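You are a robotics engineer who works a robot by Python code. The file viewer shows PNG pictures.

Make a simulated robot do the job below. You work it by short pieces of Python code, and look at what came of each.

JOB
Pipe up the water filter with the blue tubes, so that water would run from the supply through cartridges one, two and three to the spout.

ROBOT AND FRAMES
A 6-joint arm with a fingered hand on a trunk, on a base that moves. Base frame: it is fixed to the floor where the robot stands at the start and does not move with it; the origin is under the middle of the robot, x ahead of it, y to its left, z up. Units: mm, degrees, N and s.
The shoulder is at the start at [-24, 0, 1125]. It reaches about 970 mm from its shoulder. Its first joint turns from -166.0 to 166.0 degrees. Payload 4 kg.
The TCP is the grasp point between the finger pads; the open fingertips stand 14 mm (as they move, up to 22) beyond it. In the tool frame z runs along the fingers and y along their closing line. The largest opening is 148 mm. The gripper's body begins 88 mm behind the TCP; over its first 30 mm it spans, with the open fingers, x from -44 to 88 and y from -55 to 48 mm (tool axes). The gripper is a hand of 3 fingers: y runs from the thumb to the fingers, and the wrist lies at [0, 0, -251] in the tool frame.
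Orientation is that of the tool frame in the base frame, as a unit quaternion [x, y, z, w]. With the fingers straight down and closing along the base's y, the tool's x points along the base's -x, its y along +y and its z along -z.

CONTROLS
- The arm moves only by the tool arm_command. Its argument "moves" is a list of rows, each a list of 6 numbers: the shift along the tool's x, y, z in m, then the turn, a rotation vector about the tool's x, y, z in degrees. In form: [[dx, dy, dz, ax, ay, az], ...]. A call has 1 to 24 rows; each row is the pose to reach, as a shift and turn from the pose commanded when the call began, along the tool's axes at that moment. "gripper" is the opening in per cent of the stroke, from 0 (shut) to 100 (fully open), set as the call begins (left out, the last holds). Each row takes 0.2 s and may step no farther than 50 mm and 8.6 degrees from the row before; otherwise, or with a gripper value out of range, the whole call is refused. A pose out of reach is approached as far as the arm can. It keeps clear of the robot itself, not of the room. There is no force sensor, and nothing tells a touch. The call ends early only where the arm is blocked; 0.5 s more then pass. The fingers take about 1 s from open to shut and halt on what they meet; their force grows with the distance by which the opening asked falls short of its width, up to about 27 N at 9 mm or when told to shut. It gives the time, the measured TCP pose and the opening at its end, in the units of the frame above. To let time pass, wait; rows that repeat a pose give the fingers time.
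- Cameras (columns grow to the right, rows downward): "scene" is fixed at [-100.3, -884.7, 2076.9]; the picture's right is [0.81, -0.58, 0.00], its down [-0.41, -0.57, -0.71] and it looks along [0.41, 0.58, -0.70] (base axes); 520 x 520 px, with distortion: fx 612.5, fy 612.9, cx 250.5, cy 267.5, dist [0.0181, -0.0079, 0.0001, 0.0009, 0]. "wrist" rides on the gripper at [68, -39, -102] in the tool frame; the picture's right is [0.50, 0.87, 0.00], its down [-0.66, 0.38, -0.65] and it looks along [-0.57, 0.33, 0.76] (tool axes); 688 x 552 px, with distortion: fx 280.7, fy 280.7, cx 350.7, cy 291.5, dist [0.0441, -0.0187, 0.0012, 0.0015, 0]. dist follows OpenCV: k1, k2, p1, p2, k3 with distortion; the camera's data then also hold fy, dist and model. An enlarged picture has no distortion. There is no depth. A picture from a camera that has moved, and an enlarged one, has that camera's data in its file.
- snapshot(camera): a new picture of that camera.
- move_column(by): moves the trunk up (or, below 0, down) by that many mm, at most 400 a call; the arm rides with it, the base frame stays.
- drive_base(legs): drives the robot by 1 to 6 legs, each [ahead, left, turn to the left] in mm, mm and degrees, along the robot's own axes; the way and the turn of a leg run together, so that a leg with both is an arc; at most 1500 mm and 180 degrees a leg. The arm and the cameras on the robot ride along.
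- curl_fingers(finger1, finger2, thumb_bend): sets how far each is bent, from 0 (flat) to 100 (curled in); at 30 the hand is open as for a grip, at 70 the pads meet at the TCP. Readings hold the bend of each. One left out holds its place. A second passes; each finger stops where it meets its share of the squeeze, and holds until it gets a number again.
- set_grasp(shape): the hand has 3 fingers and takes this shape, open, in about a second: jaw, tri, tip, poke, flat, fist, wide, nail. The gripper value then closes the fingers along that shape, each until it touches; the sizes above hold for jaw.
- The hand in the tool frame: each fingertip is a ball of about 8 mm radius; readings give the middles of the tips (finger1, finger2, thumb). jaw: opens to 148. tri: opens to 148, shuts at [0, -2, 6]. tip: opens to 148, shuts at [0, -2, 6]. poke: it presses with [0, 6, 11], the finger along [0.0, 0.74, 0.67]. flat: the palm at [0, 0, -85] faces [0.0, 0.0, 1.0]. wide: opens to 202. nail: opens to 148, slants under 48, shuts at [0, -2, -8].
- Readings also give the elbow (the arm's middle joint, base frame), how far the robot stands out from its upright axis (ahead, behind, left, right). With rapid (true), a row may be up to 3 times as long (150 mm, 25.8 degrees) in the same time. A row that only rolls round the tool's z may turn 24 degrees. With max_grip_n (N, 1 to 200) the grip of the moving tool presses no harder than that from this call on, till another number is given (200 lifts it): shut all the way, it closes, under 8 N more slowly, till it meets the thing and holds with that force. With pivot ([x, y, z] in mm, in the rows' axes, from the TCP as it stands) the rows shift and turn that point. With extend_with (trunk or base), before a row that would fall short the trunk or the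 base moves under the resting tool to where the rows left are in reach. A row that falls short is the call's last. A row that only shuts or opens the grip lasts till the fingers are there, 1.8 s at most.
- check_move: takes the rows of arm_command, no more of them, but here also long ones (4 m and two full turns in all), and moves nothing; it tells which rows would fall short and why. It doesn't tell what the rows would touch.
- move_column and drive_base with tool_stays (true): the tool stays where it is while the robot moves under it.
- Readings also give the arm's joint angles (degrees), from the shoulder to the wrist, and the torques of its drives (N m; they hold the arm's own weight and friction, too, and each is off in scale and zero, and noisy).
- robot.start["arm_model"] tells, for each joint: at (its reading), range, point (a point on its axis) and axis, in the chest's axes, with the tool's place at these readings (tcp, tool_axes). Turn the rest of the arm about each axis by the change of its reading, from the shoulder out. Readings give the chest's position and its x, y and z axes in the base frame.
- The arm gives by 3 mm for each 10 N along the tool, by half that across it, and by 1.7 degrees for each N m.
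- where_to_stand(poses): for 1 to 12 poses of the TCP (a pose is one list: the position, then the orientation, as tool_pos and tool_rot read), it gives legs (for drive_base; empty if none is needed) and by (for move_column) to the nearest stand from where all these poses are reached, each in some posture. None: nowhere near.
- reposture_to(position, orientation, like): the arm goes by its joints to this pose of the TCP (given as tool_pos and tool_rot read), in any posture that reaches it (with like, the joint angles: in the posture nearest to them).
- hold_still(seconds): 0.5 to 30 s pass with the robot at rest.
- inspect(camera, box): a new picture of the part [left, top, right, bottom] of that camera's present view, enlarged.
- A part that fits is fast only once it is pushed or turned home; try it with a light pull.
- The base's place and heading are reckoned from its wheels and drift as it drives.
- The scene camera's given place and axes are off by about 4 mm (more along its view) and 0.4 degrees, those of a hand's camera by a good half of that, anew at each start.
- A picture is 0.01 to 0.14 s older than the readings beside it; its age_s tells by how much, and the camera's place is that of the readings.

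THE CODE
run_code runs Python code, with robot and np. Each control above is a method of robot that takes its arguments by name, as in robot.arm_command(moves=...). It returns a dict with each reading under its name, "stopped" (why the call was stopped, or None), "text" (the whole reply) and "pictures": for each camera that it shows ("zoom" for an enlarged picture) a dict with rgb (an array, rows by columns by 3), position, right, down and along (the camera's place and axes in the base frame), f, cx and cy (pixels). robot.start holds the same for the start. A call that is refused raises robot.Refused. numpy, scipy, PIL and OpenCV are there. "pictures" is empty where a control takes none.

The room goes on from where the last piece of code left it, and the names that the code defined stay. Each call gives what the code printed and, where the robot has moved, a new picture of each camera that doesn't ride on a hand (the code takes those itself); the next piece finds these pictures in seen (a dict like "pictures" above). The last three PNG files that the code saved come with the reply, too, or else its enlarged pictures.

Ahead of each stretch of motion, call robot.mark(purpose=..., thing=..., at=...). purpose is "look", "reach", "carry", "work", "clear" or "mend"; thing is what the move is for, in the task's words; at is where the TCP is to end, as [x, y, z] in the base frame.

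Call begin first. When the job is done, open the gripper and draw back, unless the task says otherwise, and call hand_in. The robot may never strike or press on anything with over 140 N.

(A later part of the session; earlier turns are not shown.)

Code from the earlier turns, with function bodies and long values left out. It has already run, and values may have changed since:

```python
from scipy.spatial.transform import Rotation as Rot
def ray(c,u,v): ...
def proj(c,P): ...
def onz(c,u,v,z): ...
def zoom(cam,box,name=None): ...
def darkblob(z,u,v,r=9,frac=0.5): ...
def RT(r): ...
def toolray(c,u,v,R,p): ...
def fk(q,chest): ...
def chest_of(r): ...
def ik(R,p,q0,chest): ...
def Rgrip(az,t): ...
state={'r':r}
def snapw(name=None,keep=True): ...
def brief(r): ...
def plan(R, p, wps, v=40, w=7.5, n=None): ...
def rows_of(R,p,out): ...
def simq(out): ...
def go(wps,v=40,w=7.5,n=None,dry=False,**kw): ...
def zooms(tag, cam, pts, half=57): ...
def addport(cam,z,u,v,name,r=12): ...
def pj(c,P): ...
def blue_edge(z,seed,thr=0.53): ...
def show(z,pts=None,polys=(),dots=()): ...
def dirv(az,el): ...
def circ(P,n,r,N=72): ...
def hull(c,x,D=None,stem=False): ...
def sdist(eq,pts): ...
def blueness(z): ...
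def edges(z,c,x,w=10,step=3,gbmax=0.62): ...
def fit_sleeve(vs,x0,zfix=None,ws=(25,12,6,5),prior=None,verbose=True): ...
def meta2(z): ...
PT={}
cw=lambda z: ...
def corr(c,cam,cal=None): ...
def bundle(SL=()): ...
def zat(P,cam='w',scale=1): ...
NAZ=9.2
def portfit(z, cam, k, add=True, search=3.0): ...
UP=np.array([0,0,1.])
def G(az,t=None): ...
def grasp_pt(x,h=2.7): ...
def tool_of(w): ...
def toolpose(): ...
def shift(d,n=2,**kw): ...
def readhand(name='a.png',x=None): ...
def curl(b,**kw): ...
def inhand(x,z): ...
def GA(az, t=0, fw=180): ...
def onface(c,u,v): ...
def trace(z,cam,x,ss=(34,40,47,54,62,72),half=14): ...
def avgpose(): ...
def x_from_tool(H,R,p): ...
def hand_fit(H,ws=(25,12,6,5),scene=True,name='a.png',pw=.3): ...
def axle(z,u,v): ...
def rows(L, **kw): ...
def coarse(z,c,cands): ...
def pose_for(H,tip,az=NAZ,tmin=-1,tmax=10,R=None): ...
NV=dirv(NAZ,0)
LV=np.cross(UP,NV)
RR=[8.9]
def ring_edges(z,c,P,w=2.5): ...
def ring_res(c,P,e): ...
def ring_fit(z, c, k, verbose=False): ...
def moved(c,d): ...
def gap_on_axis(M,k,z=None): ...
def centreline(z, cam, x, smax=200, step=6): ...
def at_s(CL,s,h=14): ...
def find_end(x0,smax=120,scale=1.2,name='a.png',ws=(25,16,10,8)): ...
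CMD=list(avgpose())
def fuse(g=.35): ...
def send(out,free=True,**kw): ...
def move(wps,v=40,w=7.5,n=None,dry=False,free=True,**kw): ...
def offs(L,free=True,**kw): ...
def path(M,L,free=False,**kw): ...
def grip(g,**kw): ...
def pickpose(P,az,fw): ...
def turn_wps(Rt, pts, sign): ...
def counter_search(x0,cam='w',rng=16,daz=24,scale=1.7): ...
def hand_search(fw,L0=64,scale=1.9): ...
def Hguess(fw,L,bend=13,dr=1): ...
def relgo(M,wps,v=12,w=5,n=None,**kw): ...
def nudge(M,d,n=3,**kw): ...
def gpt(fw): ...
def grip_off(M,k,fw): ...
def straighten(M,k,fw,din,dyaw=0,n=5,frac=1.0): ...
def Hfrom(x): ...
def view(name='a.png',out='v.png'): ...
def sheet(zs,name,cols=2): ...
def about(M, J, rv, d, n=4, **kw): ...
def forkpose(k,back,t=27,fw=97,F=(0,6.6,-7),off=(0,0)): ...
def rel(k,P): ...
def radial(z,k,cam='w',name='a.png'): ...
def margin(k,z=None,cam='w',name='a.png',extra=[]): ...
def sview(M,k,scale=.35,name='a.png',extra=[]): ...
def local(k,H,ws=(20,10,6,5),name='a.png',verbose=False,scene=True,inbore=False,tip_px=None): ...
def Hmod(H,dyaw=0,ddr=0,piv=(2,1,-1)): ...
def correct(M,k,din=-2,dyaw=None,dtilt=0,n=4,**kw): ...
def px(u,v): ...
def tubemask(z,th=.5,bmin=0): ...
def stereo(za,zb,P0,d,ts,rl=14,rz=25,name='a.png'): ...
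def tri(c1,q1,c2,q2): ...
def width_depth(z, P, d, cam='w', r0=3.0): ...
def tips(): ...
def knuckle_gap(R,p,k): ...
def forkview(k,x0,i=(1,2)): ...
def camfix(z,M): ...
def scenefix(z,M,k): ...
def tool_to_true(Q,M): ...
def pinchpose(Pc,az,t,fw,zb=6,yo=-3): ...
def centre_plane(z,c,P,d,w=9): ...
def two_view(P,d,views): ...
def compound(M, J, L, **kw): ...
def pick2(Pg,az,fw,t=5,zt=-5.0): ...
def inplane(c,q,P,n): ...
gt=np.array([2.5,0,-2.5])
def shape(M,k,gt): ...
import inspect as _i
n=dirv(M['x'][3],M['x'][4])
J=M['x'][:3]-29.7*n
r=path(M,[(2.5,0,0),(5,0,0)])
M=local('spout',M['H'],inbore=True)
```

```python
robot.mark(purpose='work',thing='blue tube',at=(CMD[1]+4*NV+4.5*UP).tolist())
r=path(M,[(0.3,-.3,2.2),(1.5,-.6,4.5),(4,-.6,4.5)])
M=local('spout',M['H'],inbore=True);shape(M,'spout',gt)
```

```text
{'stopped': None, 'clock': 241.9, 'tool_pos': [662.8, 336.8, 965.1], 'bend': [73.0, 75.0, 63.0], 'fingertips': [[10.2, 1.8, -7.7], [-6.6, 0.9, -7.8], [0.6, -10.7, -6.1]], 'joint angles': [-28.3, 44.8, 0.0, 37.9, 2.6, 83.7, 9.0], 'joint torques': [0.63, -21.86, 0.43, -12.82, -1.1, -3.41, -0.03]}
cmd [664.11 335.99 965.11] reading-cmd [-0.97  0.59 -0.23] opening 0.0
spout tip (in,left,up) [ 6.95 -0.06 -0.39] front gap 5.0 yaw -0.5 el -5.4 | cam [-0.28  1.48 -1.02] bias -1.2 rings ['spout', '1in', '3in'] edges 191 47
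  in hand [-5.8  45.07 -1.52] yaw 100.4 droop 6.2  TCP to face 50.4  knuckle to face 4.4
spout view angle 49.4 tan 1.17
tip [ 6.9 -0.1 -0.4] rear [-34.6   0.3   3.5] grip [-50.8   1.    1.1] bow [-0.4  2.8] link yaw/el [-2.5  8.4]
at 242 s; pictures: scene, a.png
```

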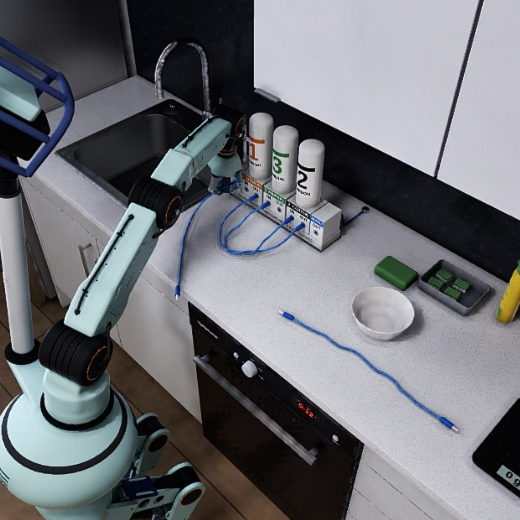

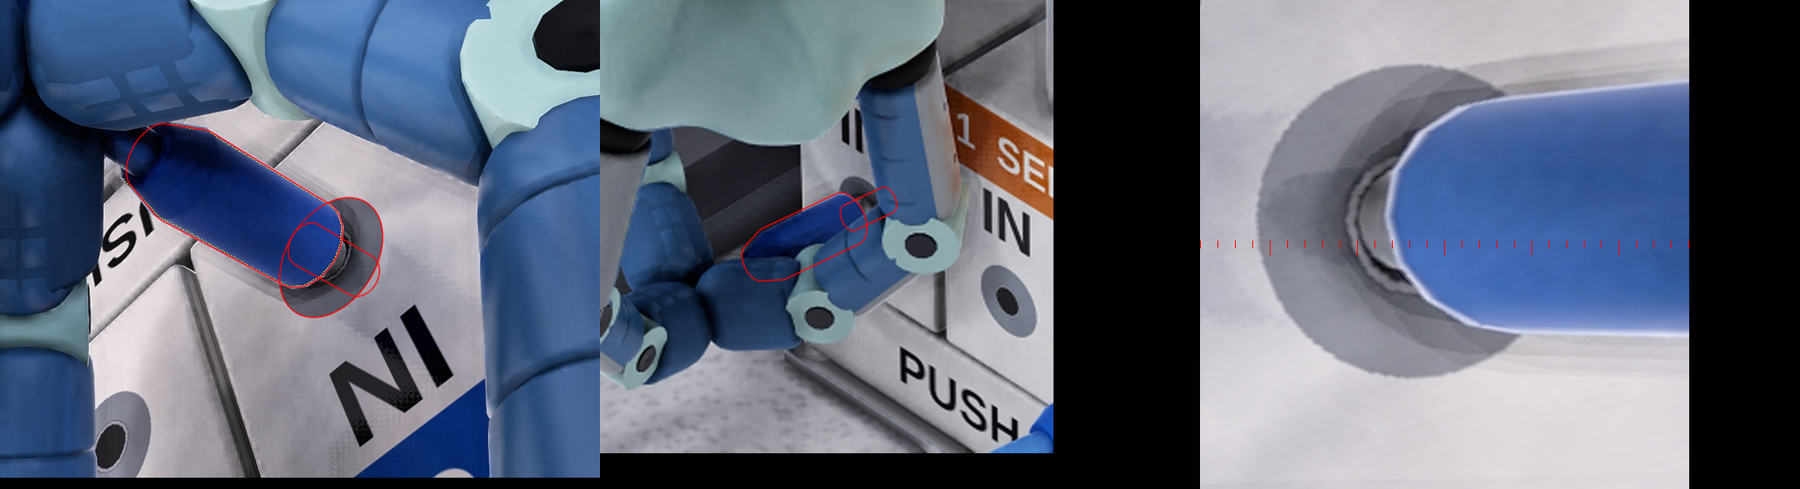

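```python
R,p=toolpose()
z1=zat(p+R@np.array([2,5,-3]),scale=1.3);z2=zat(p+R@np.array([2,15,-3]),'s',.6)
full=robot.snapshot(camera='wrist')['pictures']['wrist']
sheet([z1,z2,full],'a.png',3)
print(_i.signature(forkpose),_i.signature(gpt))
```

```text
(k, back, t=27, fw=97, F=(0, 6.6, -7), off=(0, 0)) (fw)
at 242 s; pictures: a.png
```

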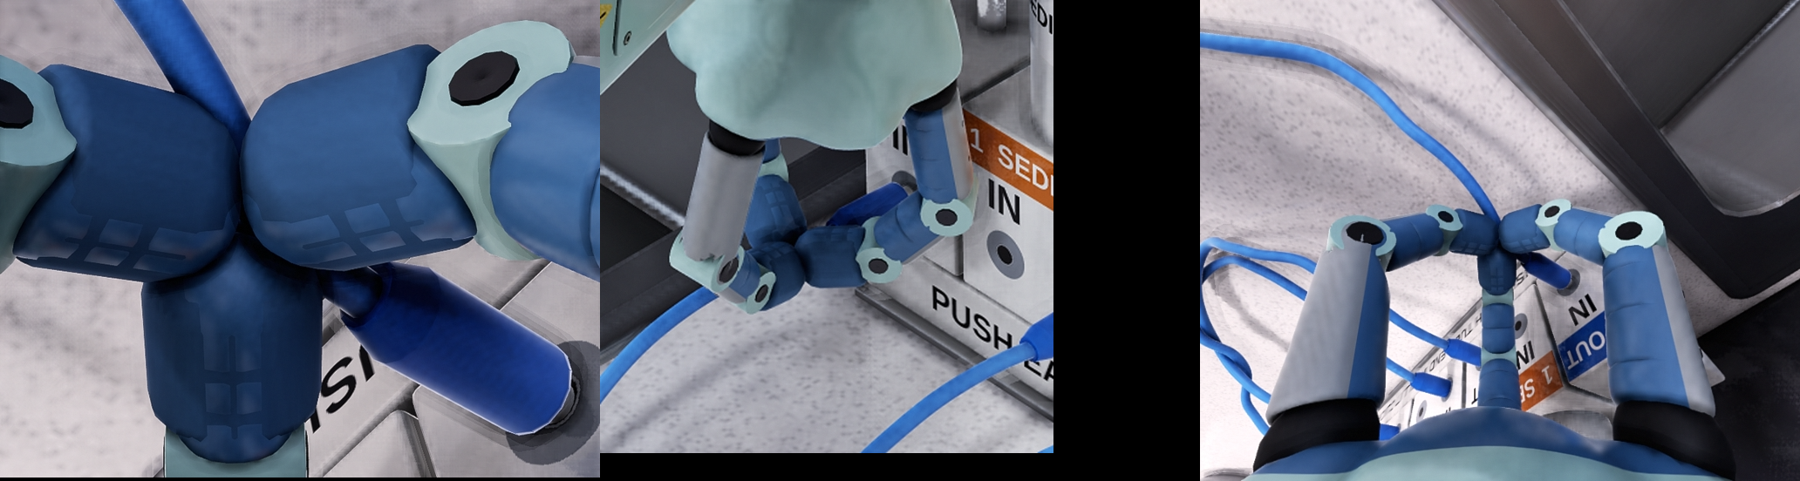

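```python
robot.mark(purpose='work',thing='blue tube',at=(CMD[1]+5*UP).tolist())
r=path(M,[(-.6,-.3,2.5),(-.6,-.6,5)])
M=local('spout',M['H'],inbore=True);shape(M,'spout',gt)
```

```text
{'stopped': None, 'clock': 242.5, 'tool_pos': [661.7, 335.4, 970.1], 'bend': [73.0, 75.0, 63.0], 'fingertips': [[10.2, 1.8, -7.7], [-6.6, 0.9, -7.8], [0.6, -10.7, -6.1]], 'joint angles': [-28.2, 44.6, 0.0, 37.6, 2.7, 84.4, 8.8], 'joint torques': [0.67, -21.62, 0.29, -12.84, -0.97, -2.63, -0.03]}
cmd [663.62 335.3  970.11] reading-cmd [-1.9  -0.35 -0.12] opening 0.0
spout tip (in,left,up) [ 7.   -0.11 -0.58] front gap 4.9 yaw -0.4 el -6.7 | cam [ 0.24  1.38 -1.73] bias -1.1 rings ['spout', '1in', '3in'] edges 163 38
  in hand [-5.36 46.22  3.27] yaw 100.9 droop 7.5  TCP to face 51.4  knuckle to face 5.3
spout view angle 49.9 tan 1.19
tip [ 7.  -0.1 -0.6] rear [-34.4   0.2   4.3] grip [-51.9  -0.7   5.8] bow [0.7 0.4] link yaw/el [ 2.7 -4.9]
at 243 s; pictures: scene, a.png
```

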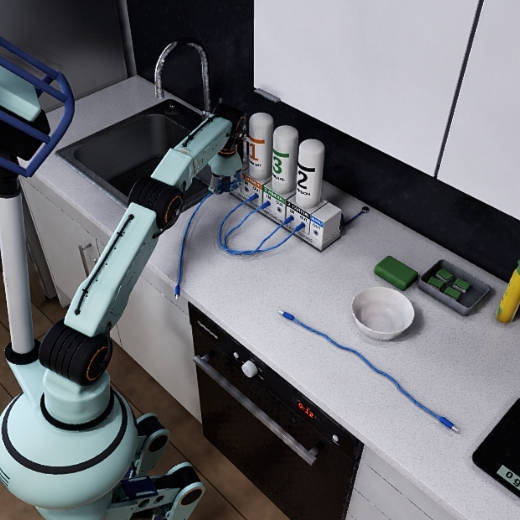

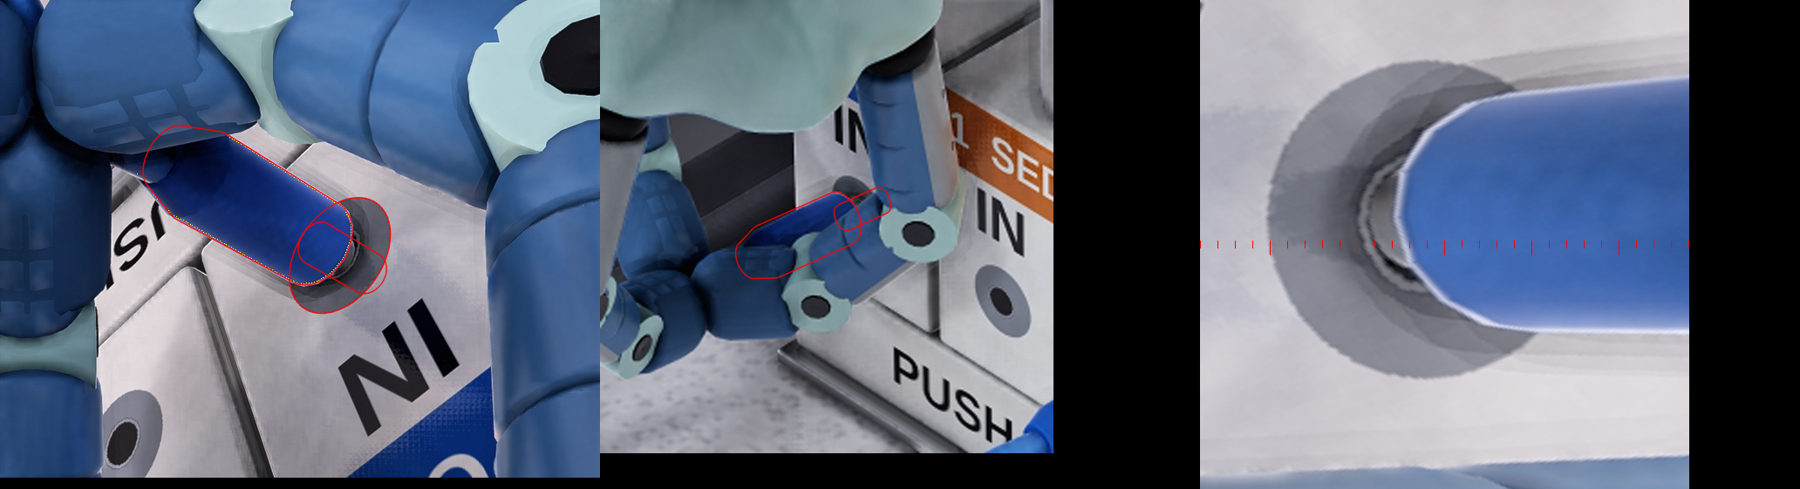

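```python
robot.mark(purpose='work',thing='blue tube',at=(CMD[1]+5*NV-UP).tolist())
r=path(M,[(2.5,.3,-.4),(5,.5,-1.0)])
M=local('spout',M['H'],inbore=True);shape(M,'spout',gt)
```

```text
{'stopped': None, 'clock': 243.3, 'tool_pos': [663.8, 336.4, 969.8], 'bend': [73.0, 75.0, 63.0], 'fingertips': [[10.2, 1.8, -7.7], [-6.6, 0.9, -7.8], [0.1, -11.1, -5.4]], 'joint angles': [-28.1, 45.8, 0.0, 35.3, 2.7, 85.6, 8.8], 'joint torques': [1.48, -22.62, 0.33, -13.3, -1.51, -4.31, 0.05]}
cmd [668.47 336.6  969.11] reading-cmd [-4.86 -0.53  0.37] opening 0.0
spout tip (in,left,up) [ 7.05 -0.11 -0.58] front gap 4.9 yaw -0.3 el -6.8 | cam [ 0.55  0.8  -1.5 ] bias -1.2 rings ['spout', '1in', '3in'] edges 164 37
  in hand [-5.45 44.09  2.54] yaw 100.9 droop 7.5  TCP to face 49.3  knuckle to face 3.0
spout view angle 50.4 tan 1.21
tip [ 7.  -0.1 -0.6] rear [-34.4   0.1   4.4] grip [-49.7  -0.1   5.3] bow [0.3 0.7] link yaw/el [ 1.  -3.5]
at 243 s; pictures: scene, a.png
```

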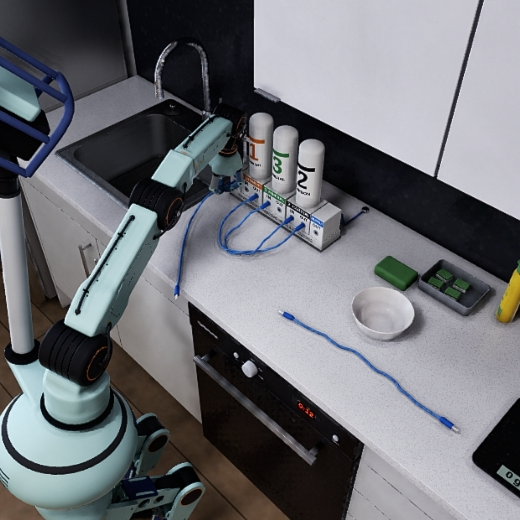

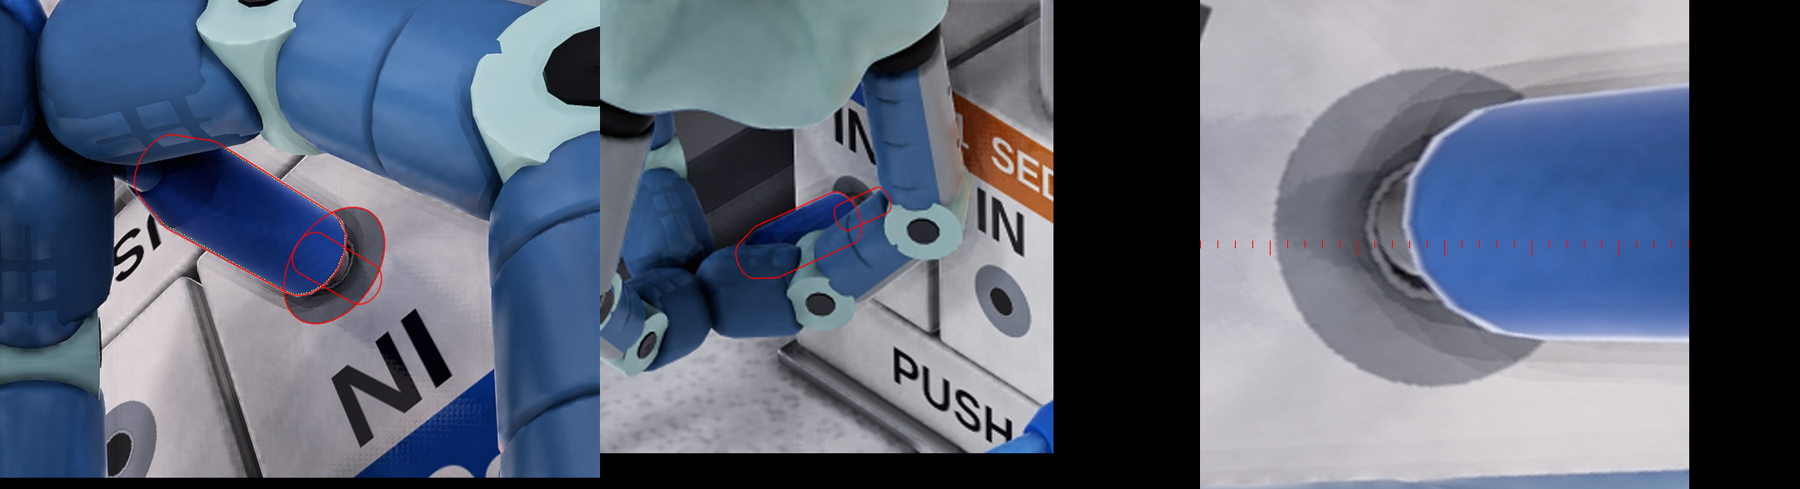

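```python
import linecache
Rf,pf=forkpose('spout',41)
print(rel('spout',M['p']),rel('spout',pf),knuckle_gap(Rf,pf,'spout'))
out=plan(M['R'],M['p'],[(Rf,pf),(Rf,pf+20*NV)],6,4);R,p=CMD
Q=simq(out);print(len(out),Q.min(0).round(0),Q.max(0).round(0))
print(robot.check_move(moves=rows_of(*CMD,out)[-24:])['text'])
print(state['r']['joint angles'], robot.start['arm_model'])
```

```text
[-49.28  -2.21   2.46] [-43.66  -0.8   -9.21] 19.498644049606803
13 [-35.  29.   0.  39. -25.  45.   9.   0.] [-28.  44.   0.  75.   2.  82.  31.   0.]
every row is in reach
fingertips at the last pose, as now bent (base frame): [[686.0, 351.0, 962.0], [689.0, 334.0, 964.0], [678.0, 338.0, 956.0]]
[-28.1, 45.8, 0.0, 35.3, 2.7, 85.6, 8.8] {'at': [-42.31, -1.16, 0.0, 83.43, -5.13, 92.06, -48.12], 'range': [[-164.0, 164.0], [-84.0, 118.0], [0.0, 0.0], [2.0, 147.0], [-164.0, 164.0], [-115.0, 115.0], [-172.0, 172.0]], 'point': [[30.0, 0.0, -167.5], [30.0, 0.0, 0.0], [28.3, -1.5, 112.3], [52.5, 20.5, 375.1], [129.8, 90.8, 427.6], [302.0, 247.6, 459.3], [311.3, 247.6, 389.9]], 'axis': [[0.0, 0.0, -1.0], [-0.6731, 0.7395, 0.0], [0.0, 0.0, 0.0], [-0.6731, 0.7395, 0.0], [0.7328, 0.667, 0.1345], [-0.6615, 0.7447, -0.0886], [0.1328, 0.0, -0.9911]], 'slides': [False, False, False, False, False, False, False], 'tcp': [335.3, 247.6, 210.8], 'tool_axes': [[-0.9911, 0.0002, -0.1328], [0.0002, 1.0, 0.0], [0.1328, 0.0, -0.9911]]}
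at 243 s; pictures: scene
```

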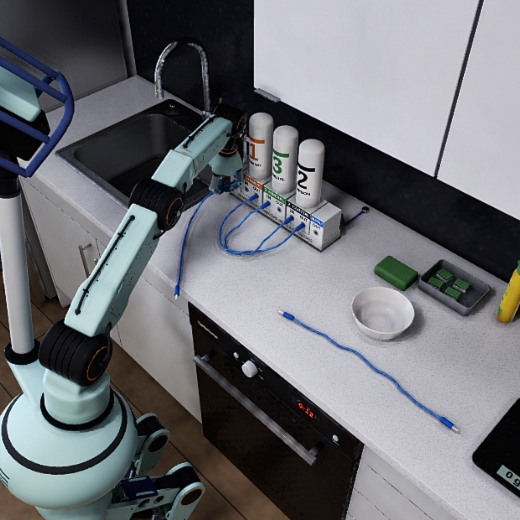

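```python
robot.mark(purpose='mend',thing='blue tube',at=(CMD[1]-10*NV-5*UP).tolist())
r=path(M,[(-5,0,-1.5),(-10,0,-5)])
M=local('spout',M['H'],inbore=True);shape(M,'spout',gt)
```

```text
{'stopped': None, 'clock': 244.1, 'tool_pos': [658.4, 334.7, 963.4], 'bend': [73.0, 75.0, 63.0], 'fingertips': [[9.5, 2.8, -7.4], [-6.3, 2.2, -7.5], [-0.2, -10.3, -6.0]], 'joint angles': [-28.3, 43.1, 0.0, 41.5, 2.5, 81.7, 8.9], 'joint torques': [-1.91, -21.12, 0.36, -9.98, -0.05, -0.65, 0.0]}
cmd [658.6  335.   964.11] reading-cmd [ 0.25 -0.67 -0.91] opening 0.0
spout tip (in,left,up) [ 7.02  0.04 -0.01] front gap 5.0 yaw -0.1 el -1.9 | cam [ 0.3   2.26 -2.  ] bias -1.0 rings ['spout', '1in', '3in'] edges 203 52
  in hand [-4.92 48.91 -3.37] yaw 99.6 droop 2.8  TCP to face 54.0  knuckle to face 8.0
spout view angle 47.7 tan 1.10
tip [ 7.  0. -0.] rear [-34.7   0.1   1.4] grip [-54.4  -0.2  -1.3] bow [0.2 2.3] link yaw/el [0.9 7.8]
at 244 s; pictures: scene, a.png
```

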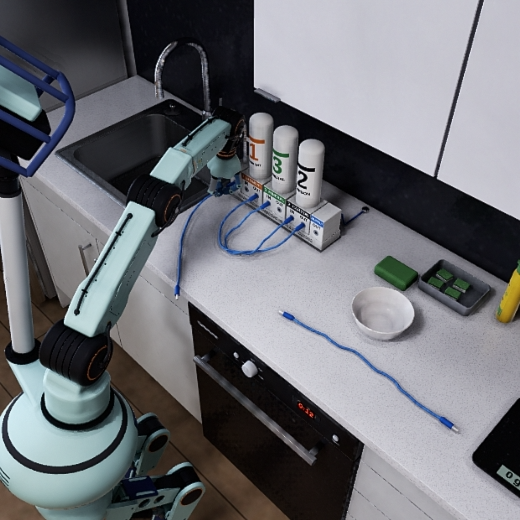

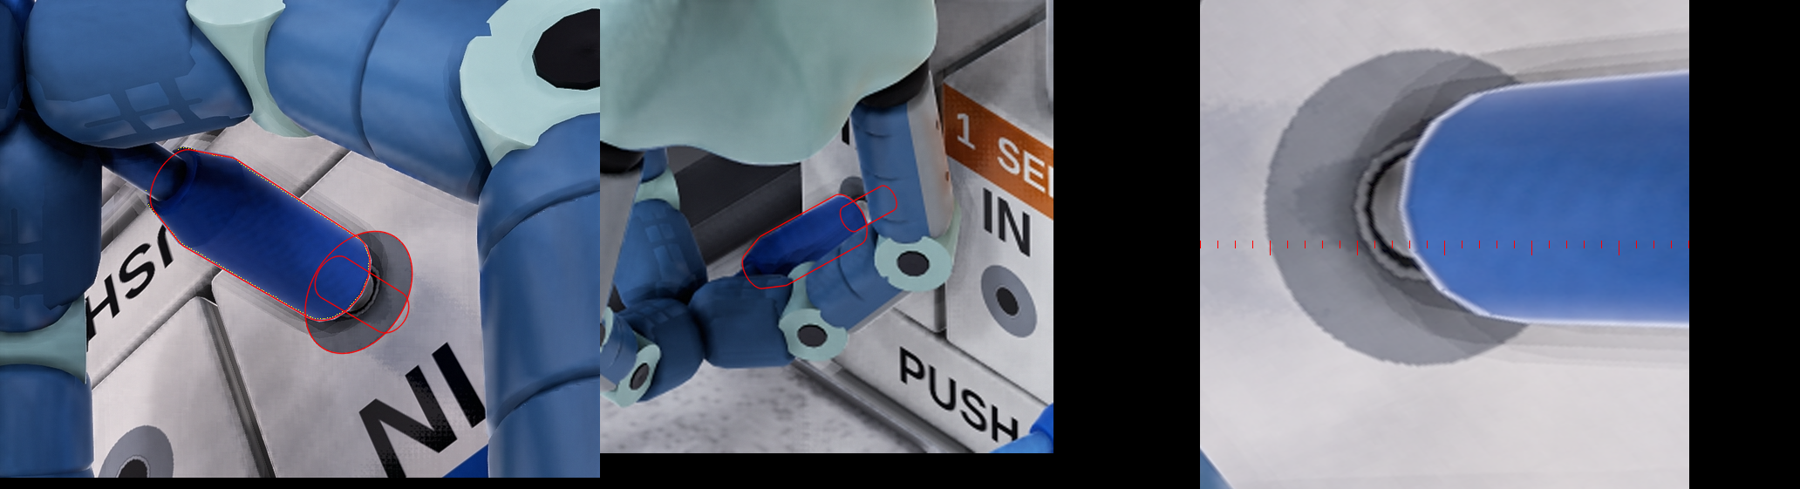

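```python
Rf,pf=forkpose('spout',42)
robot.mark(purpose='mend',thing='blue tube',at=[float(v) for v in pf])
out=plan(M['R'],M['p'],[(Rf,pf)],6,4);R,p=CMD
out=[(R,p)]+[(R@M['R'].T@a,p+R@M['R'].T@(b-M['p'])) for a,b in out]
print(len(out))
r=send(out,True,gripper=14)
M=forkview('spout',np.r_[PT['spout']-5*NV,NAZ,2])
```

```text
10
{'stopped': None, 'clock': 247.2, 'tool_pos': [667.7, 337.0, 960.0], 'bend': [70.0, 70.0, 58.0], 'fingertips': [[15.5, 8.8, -7.7], [-15.6, 10.0, -9.3], [-0.2, -19.2, -8.6]], 'joint angles': [-35.0, 27.6, 0.0, 76.2, -24.6, 44.0, 31.0], 'joint torques': [-2.78, -17.23, 0.32, -10.56, -0.67, -0.78, -0.03]}
cmd [667.63 337.46 959.14] reading-cmd [ 0.16 -1.44  0.15] opening 21.7
spout tip (in,left,up) [6.56 0.24 0.29] front gap 5.4 yaw -0.3 el 2.6 | cam [ 1.55  1.73 -0.06] bias -0.3 rings ['spout', '1out', '3in'] edges 83 32
  in hand [-2.11 37.48 11.73] yaw 97.4 droop 24.5  TCP to face 44.1  knuckle to face 20.0
spout view angle 33.2 tan 0.66
tips [array([-41.5,  14.2,   3.1]), array([-37.8, -16.5,   6.8]), array([-65. ,  -4.8,  -7.9])] rear [-35.1    0.48  -1.57]
at 247 s; pictures: scene, a.png, b.png
```

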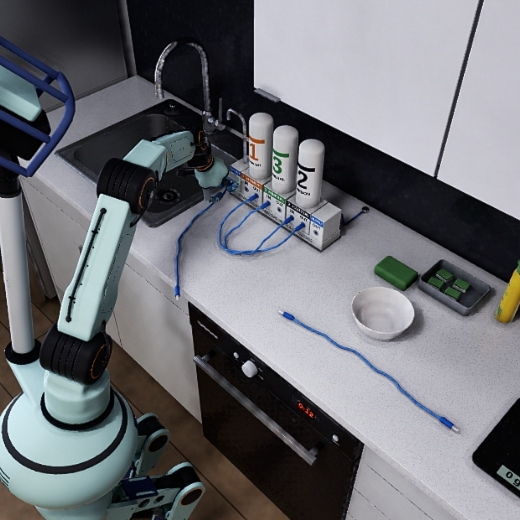

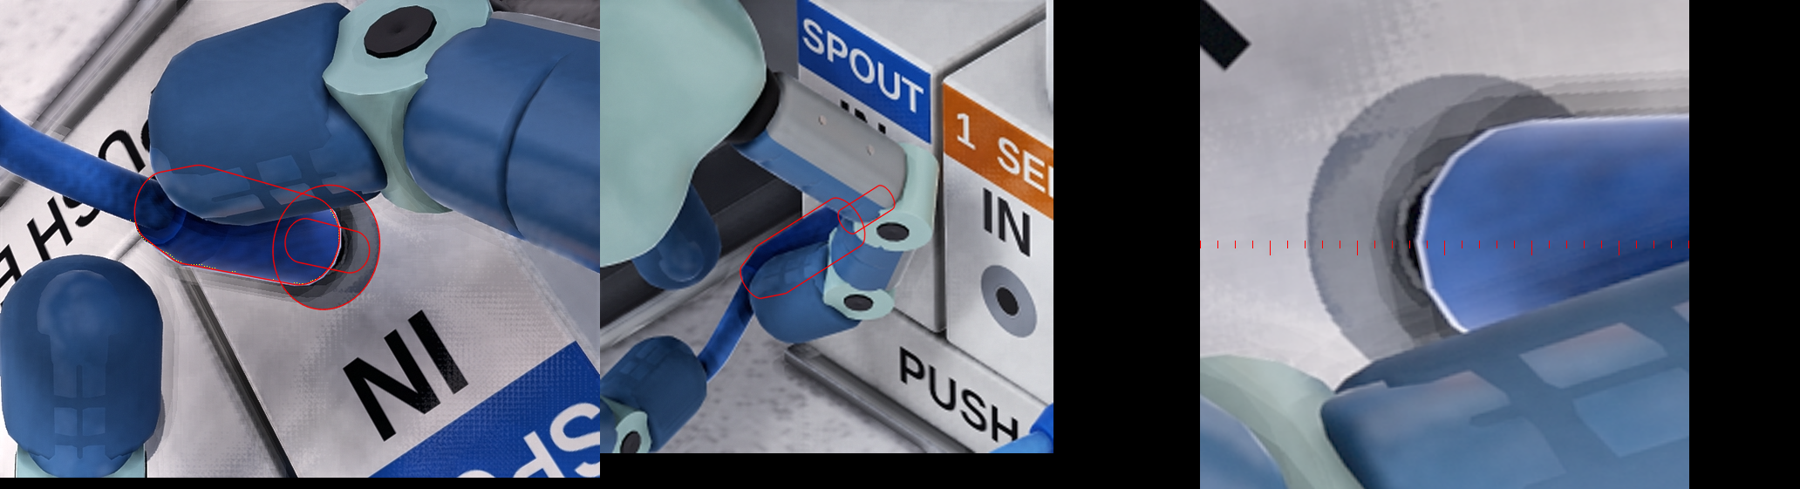

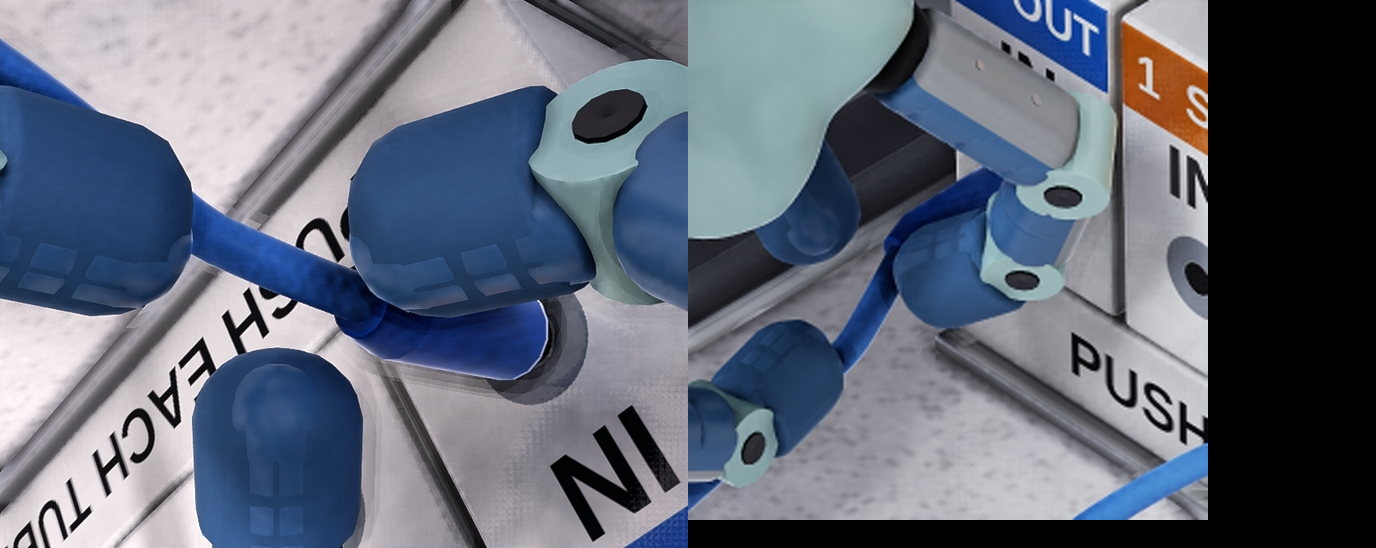

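```python
print(rel('spout',M['p']+M['R']@np.array([0,6.6,-7])))
robot.mark(purpose='work',thing='blue tube',at=[float(v) for v in CMD[1]+9*NV-2.5*UP])
r=path(M,[(0,1.2,-2.5),(0.5,1.7,-3.4),(2.5,1.7,-3.4),(4.5,1.7,-3.4),(6.5,1.6,-3),(9,1.5,-2.4)],gripper=7,max_grip_n=200)
M=forkview('spout',np.r_[PT['spout']-5*NV,NAZ,1])
```

```text
[-41.47  -1.41   2.34]
{'stopped': None, 'clock': 248.9, 'tool_pos': [675.7, 339.4, 956.3], 'bend': [76.0, 75.0, 61.0], 'fingertips': [[5.5, 2.4, -11.1], [-8.5, 2.1, -9.5], [0.3, -10.3, -8.9]], 'joint angles': [-34.7, 29.0, 0.0, 74.2, -24.1, 44.6, 30.2], 'joint torques': [-2.46, -18.06, 0.36, -11.67, -0.9, -2.31, 0.06]}
cmd [676.27 340.38 956.74] reading-cmd [-0.81 -1.4  -0.07] opening 6.8
spout tip (in,left,up) [ 7.37 -0.41  0.27] front gap 4.6 yaw -3.9 el 2.3 | cam [-0.23  0.65 -0.45] bias -1.6 rings ['1out', '3in'] edges 39 25
  in hand [-2.74 33.27  7.74] yaw 101.7 droop 24.9  TCP to face 37.8  knuckle to face 13.6
spout view angle 34.7 tan 0.69
tips [array([-41.4,   4.6,   2.1]), array([-39.3,  -9.4,   1.2]), array([-51. ,  -2.2,  -5.4])] rear [-34.21   2.4   -1.37]
at 249 s; pictures: scene, a.png, b.png
```

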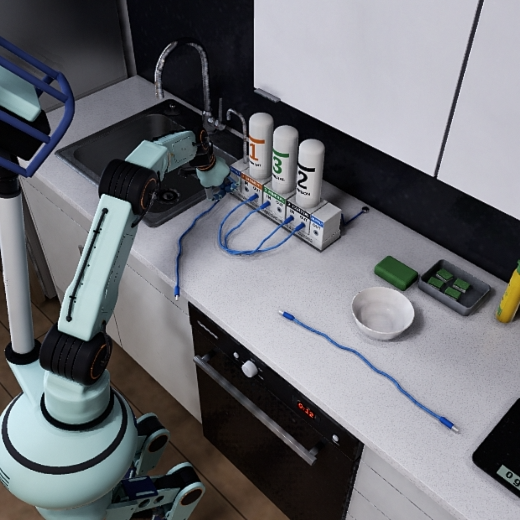

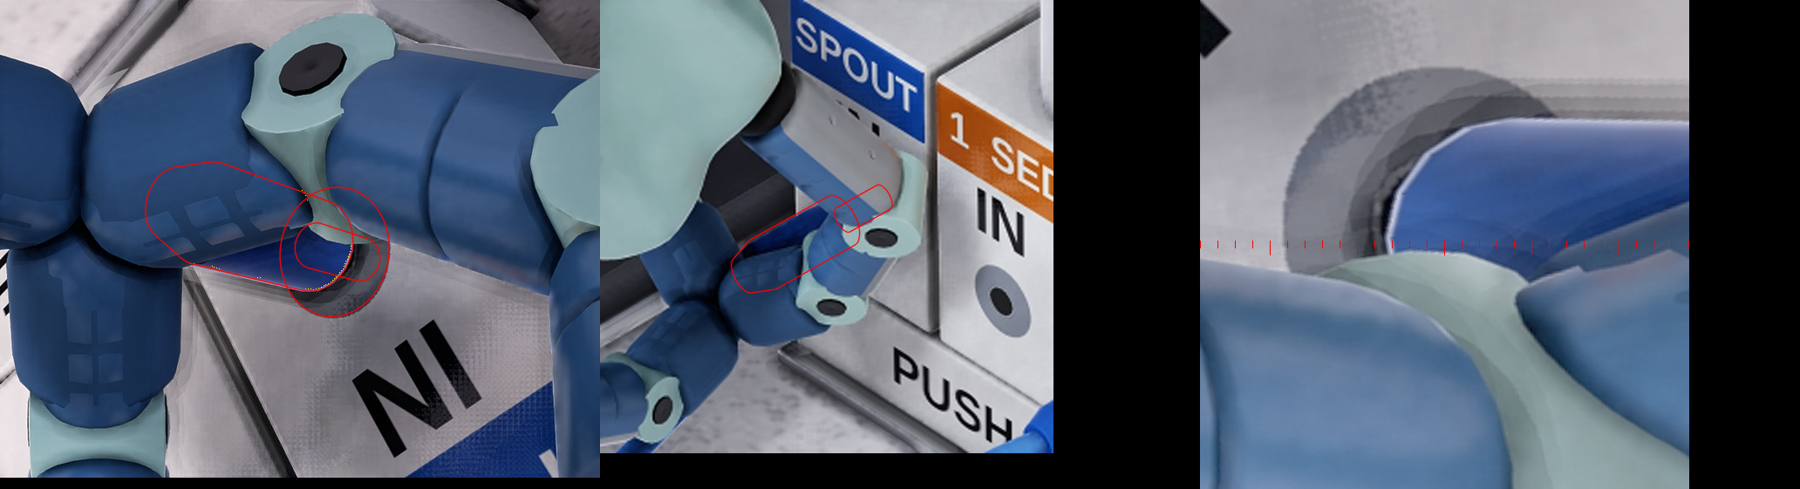

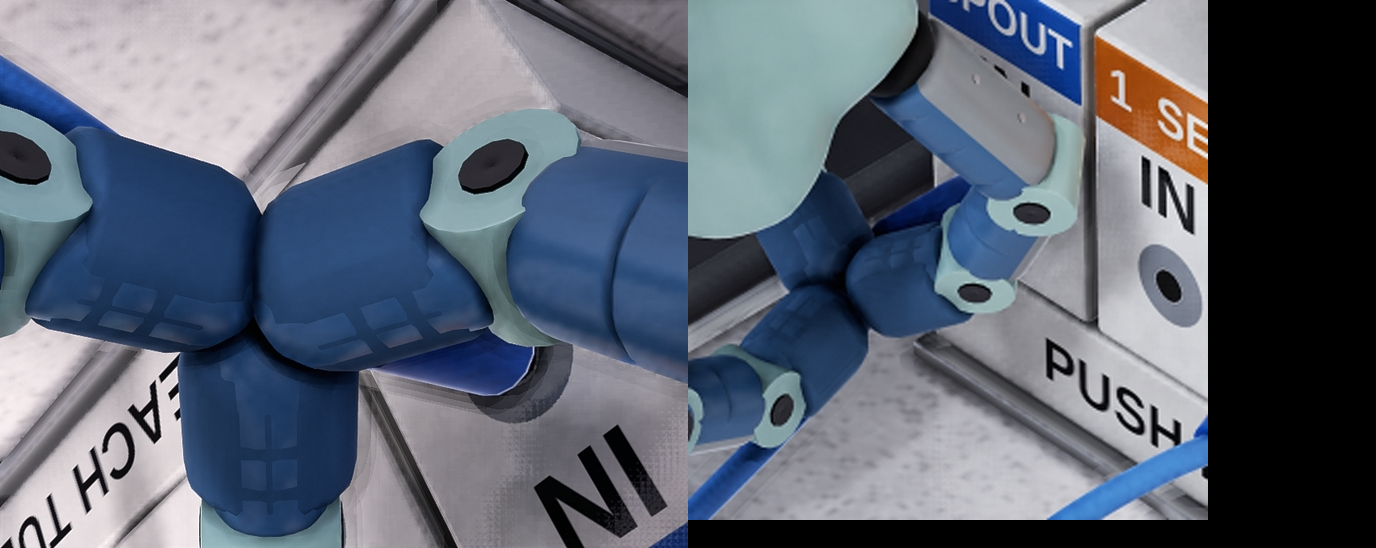

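```python
za=zat(PT['spout']-12*NV,'w',.8);zb=zat(PT['spout']-20*NV,'s',.33);ca=camfix(za,M);cb=scenefix(zb,M,'spout')
ims=[]
def xJ(l,u,gp=4.8):
    n=np.array([35.0,-l,-u]);n=n[0]*NV+n[1]*LV+n[2]*UP;n/=np.linalg.norm(n)
    return np.r_[PT['spout']-gp*n+ (0*n),np.degrees(np.arctan2(n[1],n[0])),np.degrees(np.arcsin(n[2]))]
for l,u in ((2.4,-1.4),(0,0),(0,-4)):
    x=xJ(l,u)
    ims.append((show(za,None,[hull(ca,x)[0],pj(ca,circ(PT['spout'],NV,RR[0]))]),show(zb,None,[hull(cb,x)[0],pj(cb,circ(PT['1in'],NV,RR[0]))])))
sheet([i[0] for i in ims]+[i[1] for i in ims],'a.png',3)
```

```text
at 249 s; pictures: a.png
```

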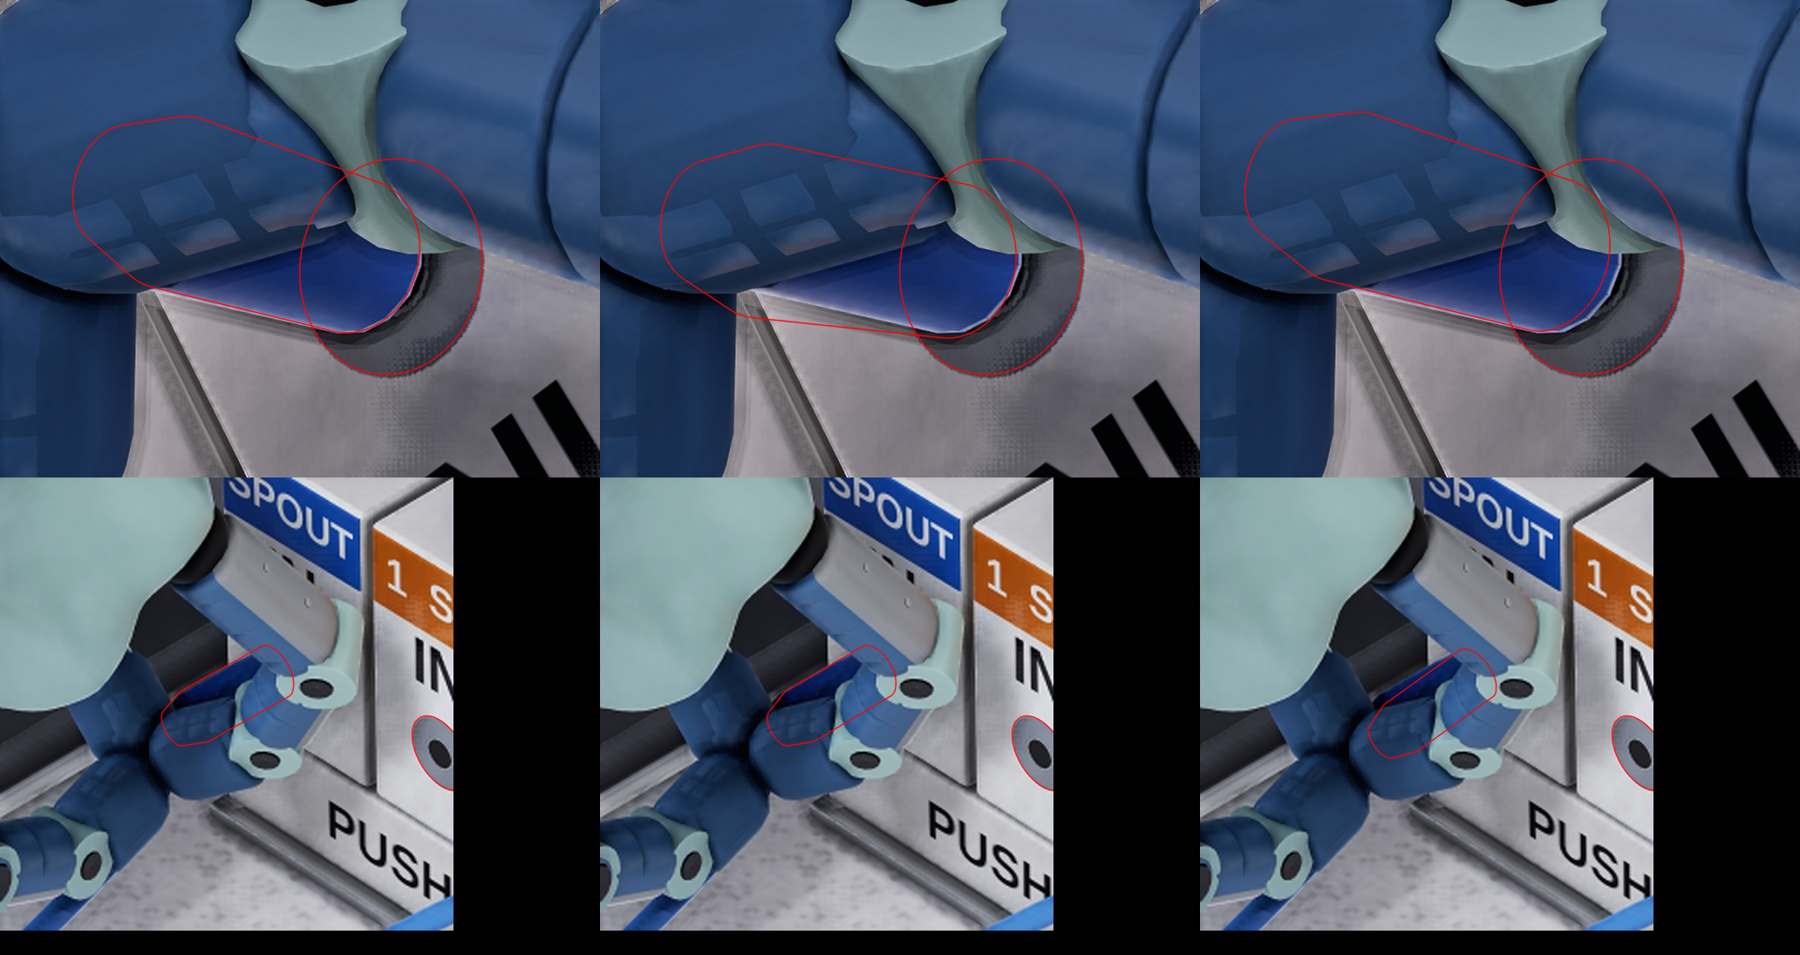

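```python
robot.mark(purpose='work',thing='blue tube',at=[float(v) for v in CMD[1]+5*NV-2.4*LV+1.2*UP])
r=path(M,[(.7,-1.2,.7),(2,-2.3,1.2),(5,-2.4,1.2)])
M=forkview('spout',np.r_[PT['spout']-4*NV,NAZ-1,1])
```

```text
{'stopped': None, 'clock': 250.2, 'tool_pos': [678.5, 337.7, 958.0], 'bend': [75.0, 73.0, 60.0], 'fingertips': [[10.4, 2.2, -10.0], [-11.4, 5.3, -7.8], [-0.1, -15.5, -8.0]], 'joint angles': [-34.4, 29.3, 0.0, 73.1, -23.5, 45.2, 29.4], 'joint torques': [1.42, -17.45, 0.44, -14.3, -2.16, -3.46, -0.06]}
cmd [681.59 338.81 957.94] reading-cmd [-3.29 -1.36  0.1 ] opening 10.4
spout tip (in,left,up) [6.69 0.2  0.75] front gap 5.2 yaw 1.9 el 6.5 | cam [ 0.56  0.66 -1.74] bias 0.4 rings ['1out', '3in'] edges 99 34
  in hand [-0.48 28.29  7.8 ] yaw 95.1 droop 20.5  TCP to face 33.8  knuckle to face 9.6
spout view angle 36.1 tan 0.73
tips [array([-37.6,   7.3,   2.9]), array([-31.4, -13.9,   3.5]), array([-51.2,  -5.3,  -6.3])] rear [-34.72  -1.2   -3.97]
at 252 s; pictures: scene, a.png, b.png
```

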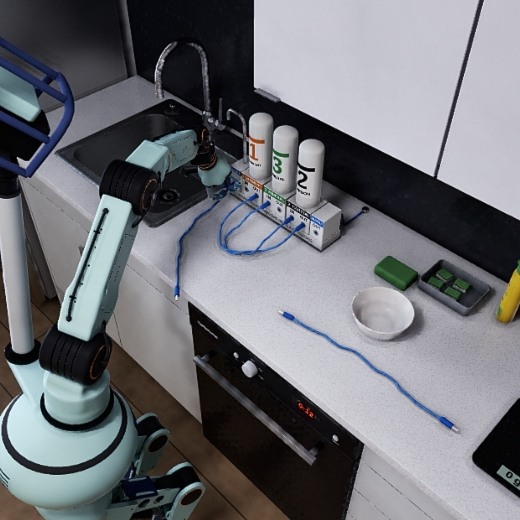

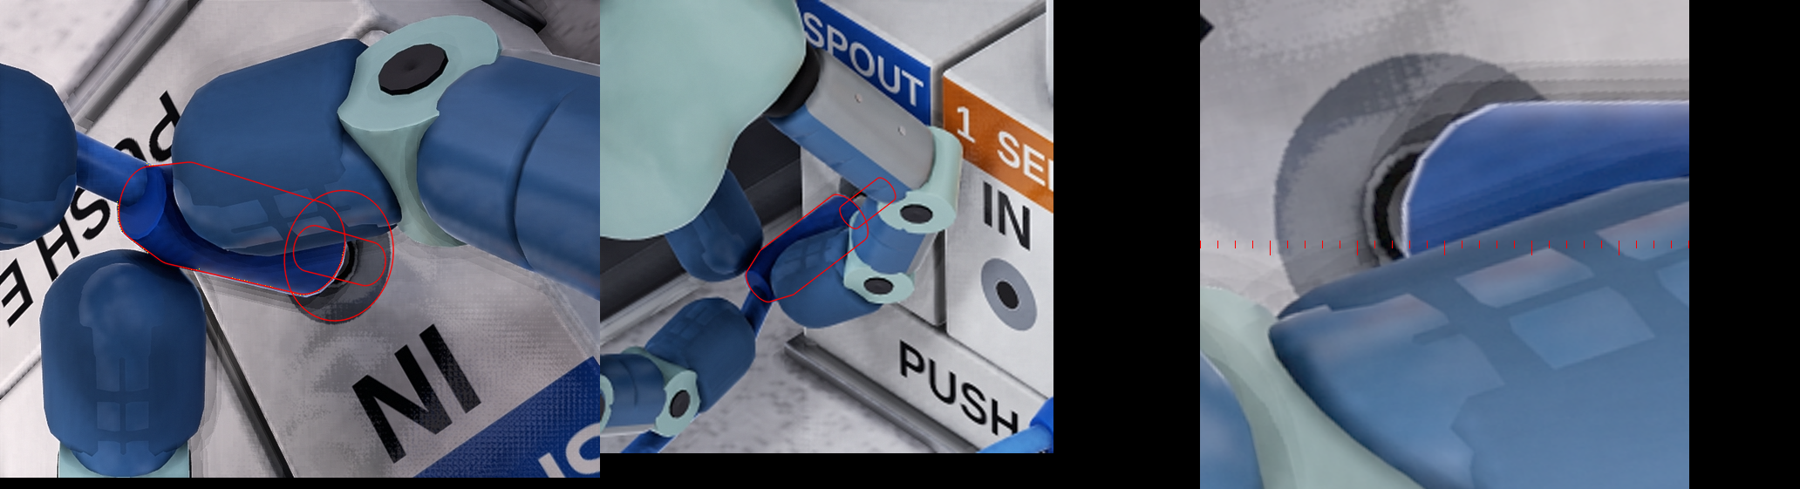

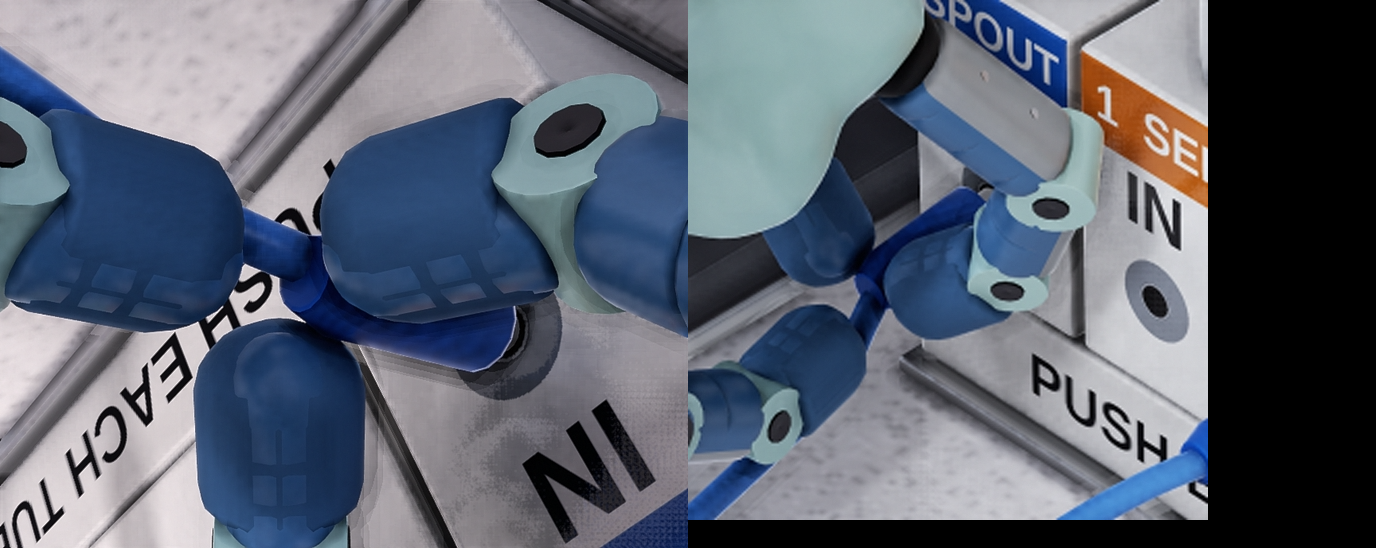

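```python
robot.mark(purpose='mend',thing='blue tube',at=[float(v) for v in CMD[1]-11*NV+1.5*LV-7*UP])
r=path(M,[(-5,0,0),(-9,.5,-1),(-11,1,-4),(-11,1.2,-7)],gripper=10)
M=forkview('spout',np.r_[PT['spout']-5*NV,NAZ,4])
```

```text
{'stopped': None, 'clock': 252.9, 'tool_pos': [670.0, 339.5, 952.5], 'bend': [71.0, 72.0, 61.0], 'fingertips': [[12.6, 8.1, -8.3], [-12.8, 7.2, -9.1], [0.2, -10.3, -10.5]], 'joint angles': [-35.0, 28.5, 0.0, 75.6, -24.8, 43.6, 31.3], 'joint torques': [-2.97, -15.18, 0.05, -7.1, 0.08, -0.26, 0.02]}
cmd [670.54 338.24 950.94] reading-cmd [0.38 0.83 2.72] opening 14.7
spout tip (in,left,up) [6.31 0.29 1.37] front gap 5.3 yaw 1.9 el 15.0 | cam [-0.28  1.77 -1.2 ] bias -1.2 rings ['spout', '1in', '1out', '3in'] edges 92 17
  in hand [-4.79 36.16  6.82] yaw 95.4 droop 12.2  TCP to face 40.8  knuckle to face 16.6
spout view angle 33.4 tan 0.66
tips [array([-38.9,  13.5,  -2. ]), array([-37.2, -11.8,  -0.3]), array([-54.7,  -1.1,  -7.8])] rear [-33.94  -1.07  -9.44]
at 255 s; pictures: scene, a.png, b.png
```

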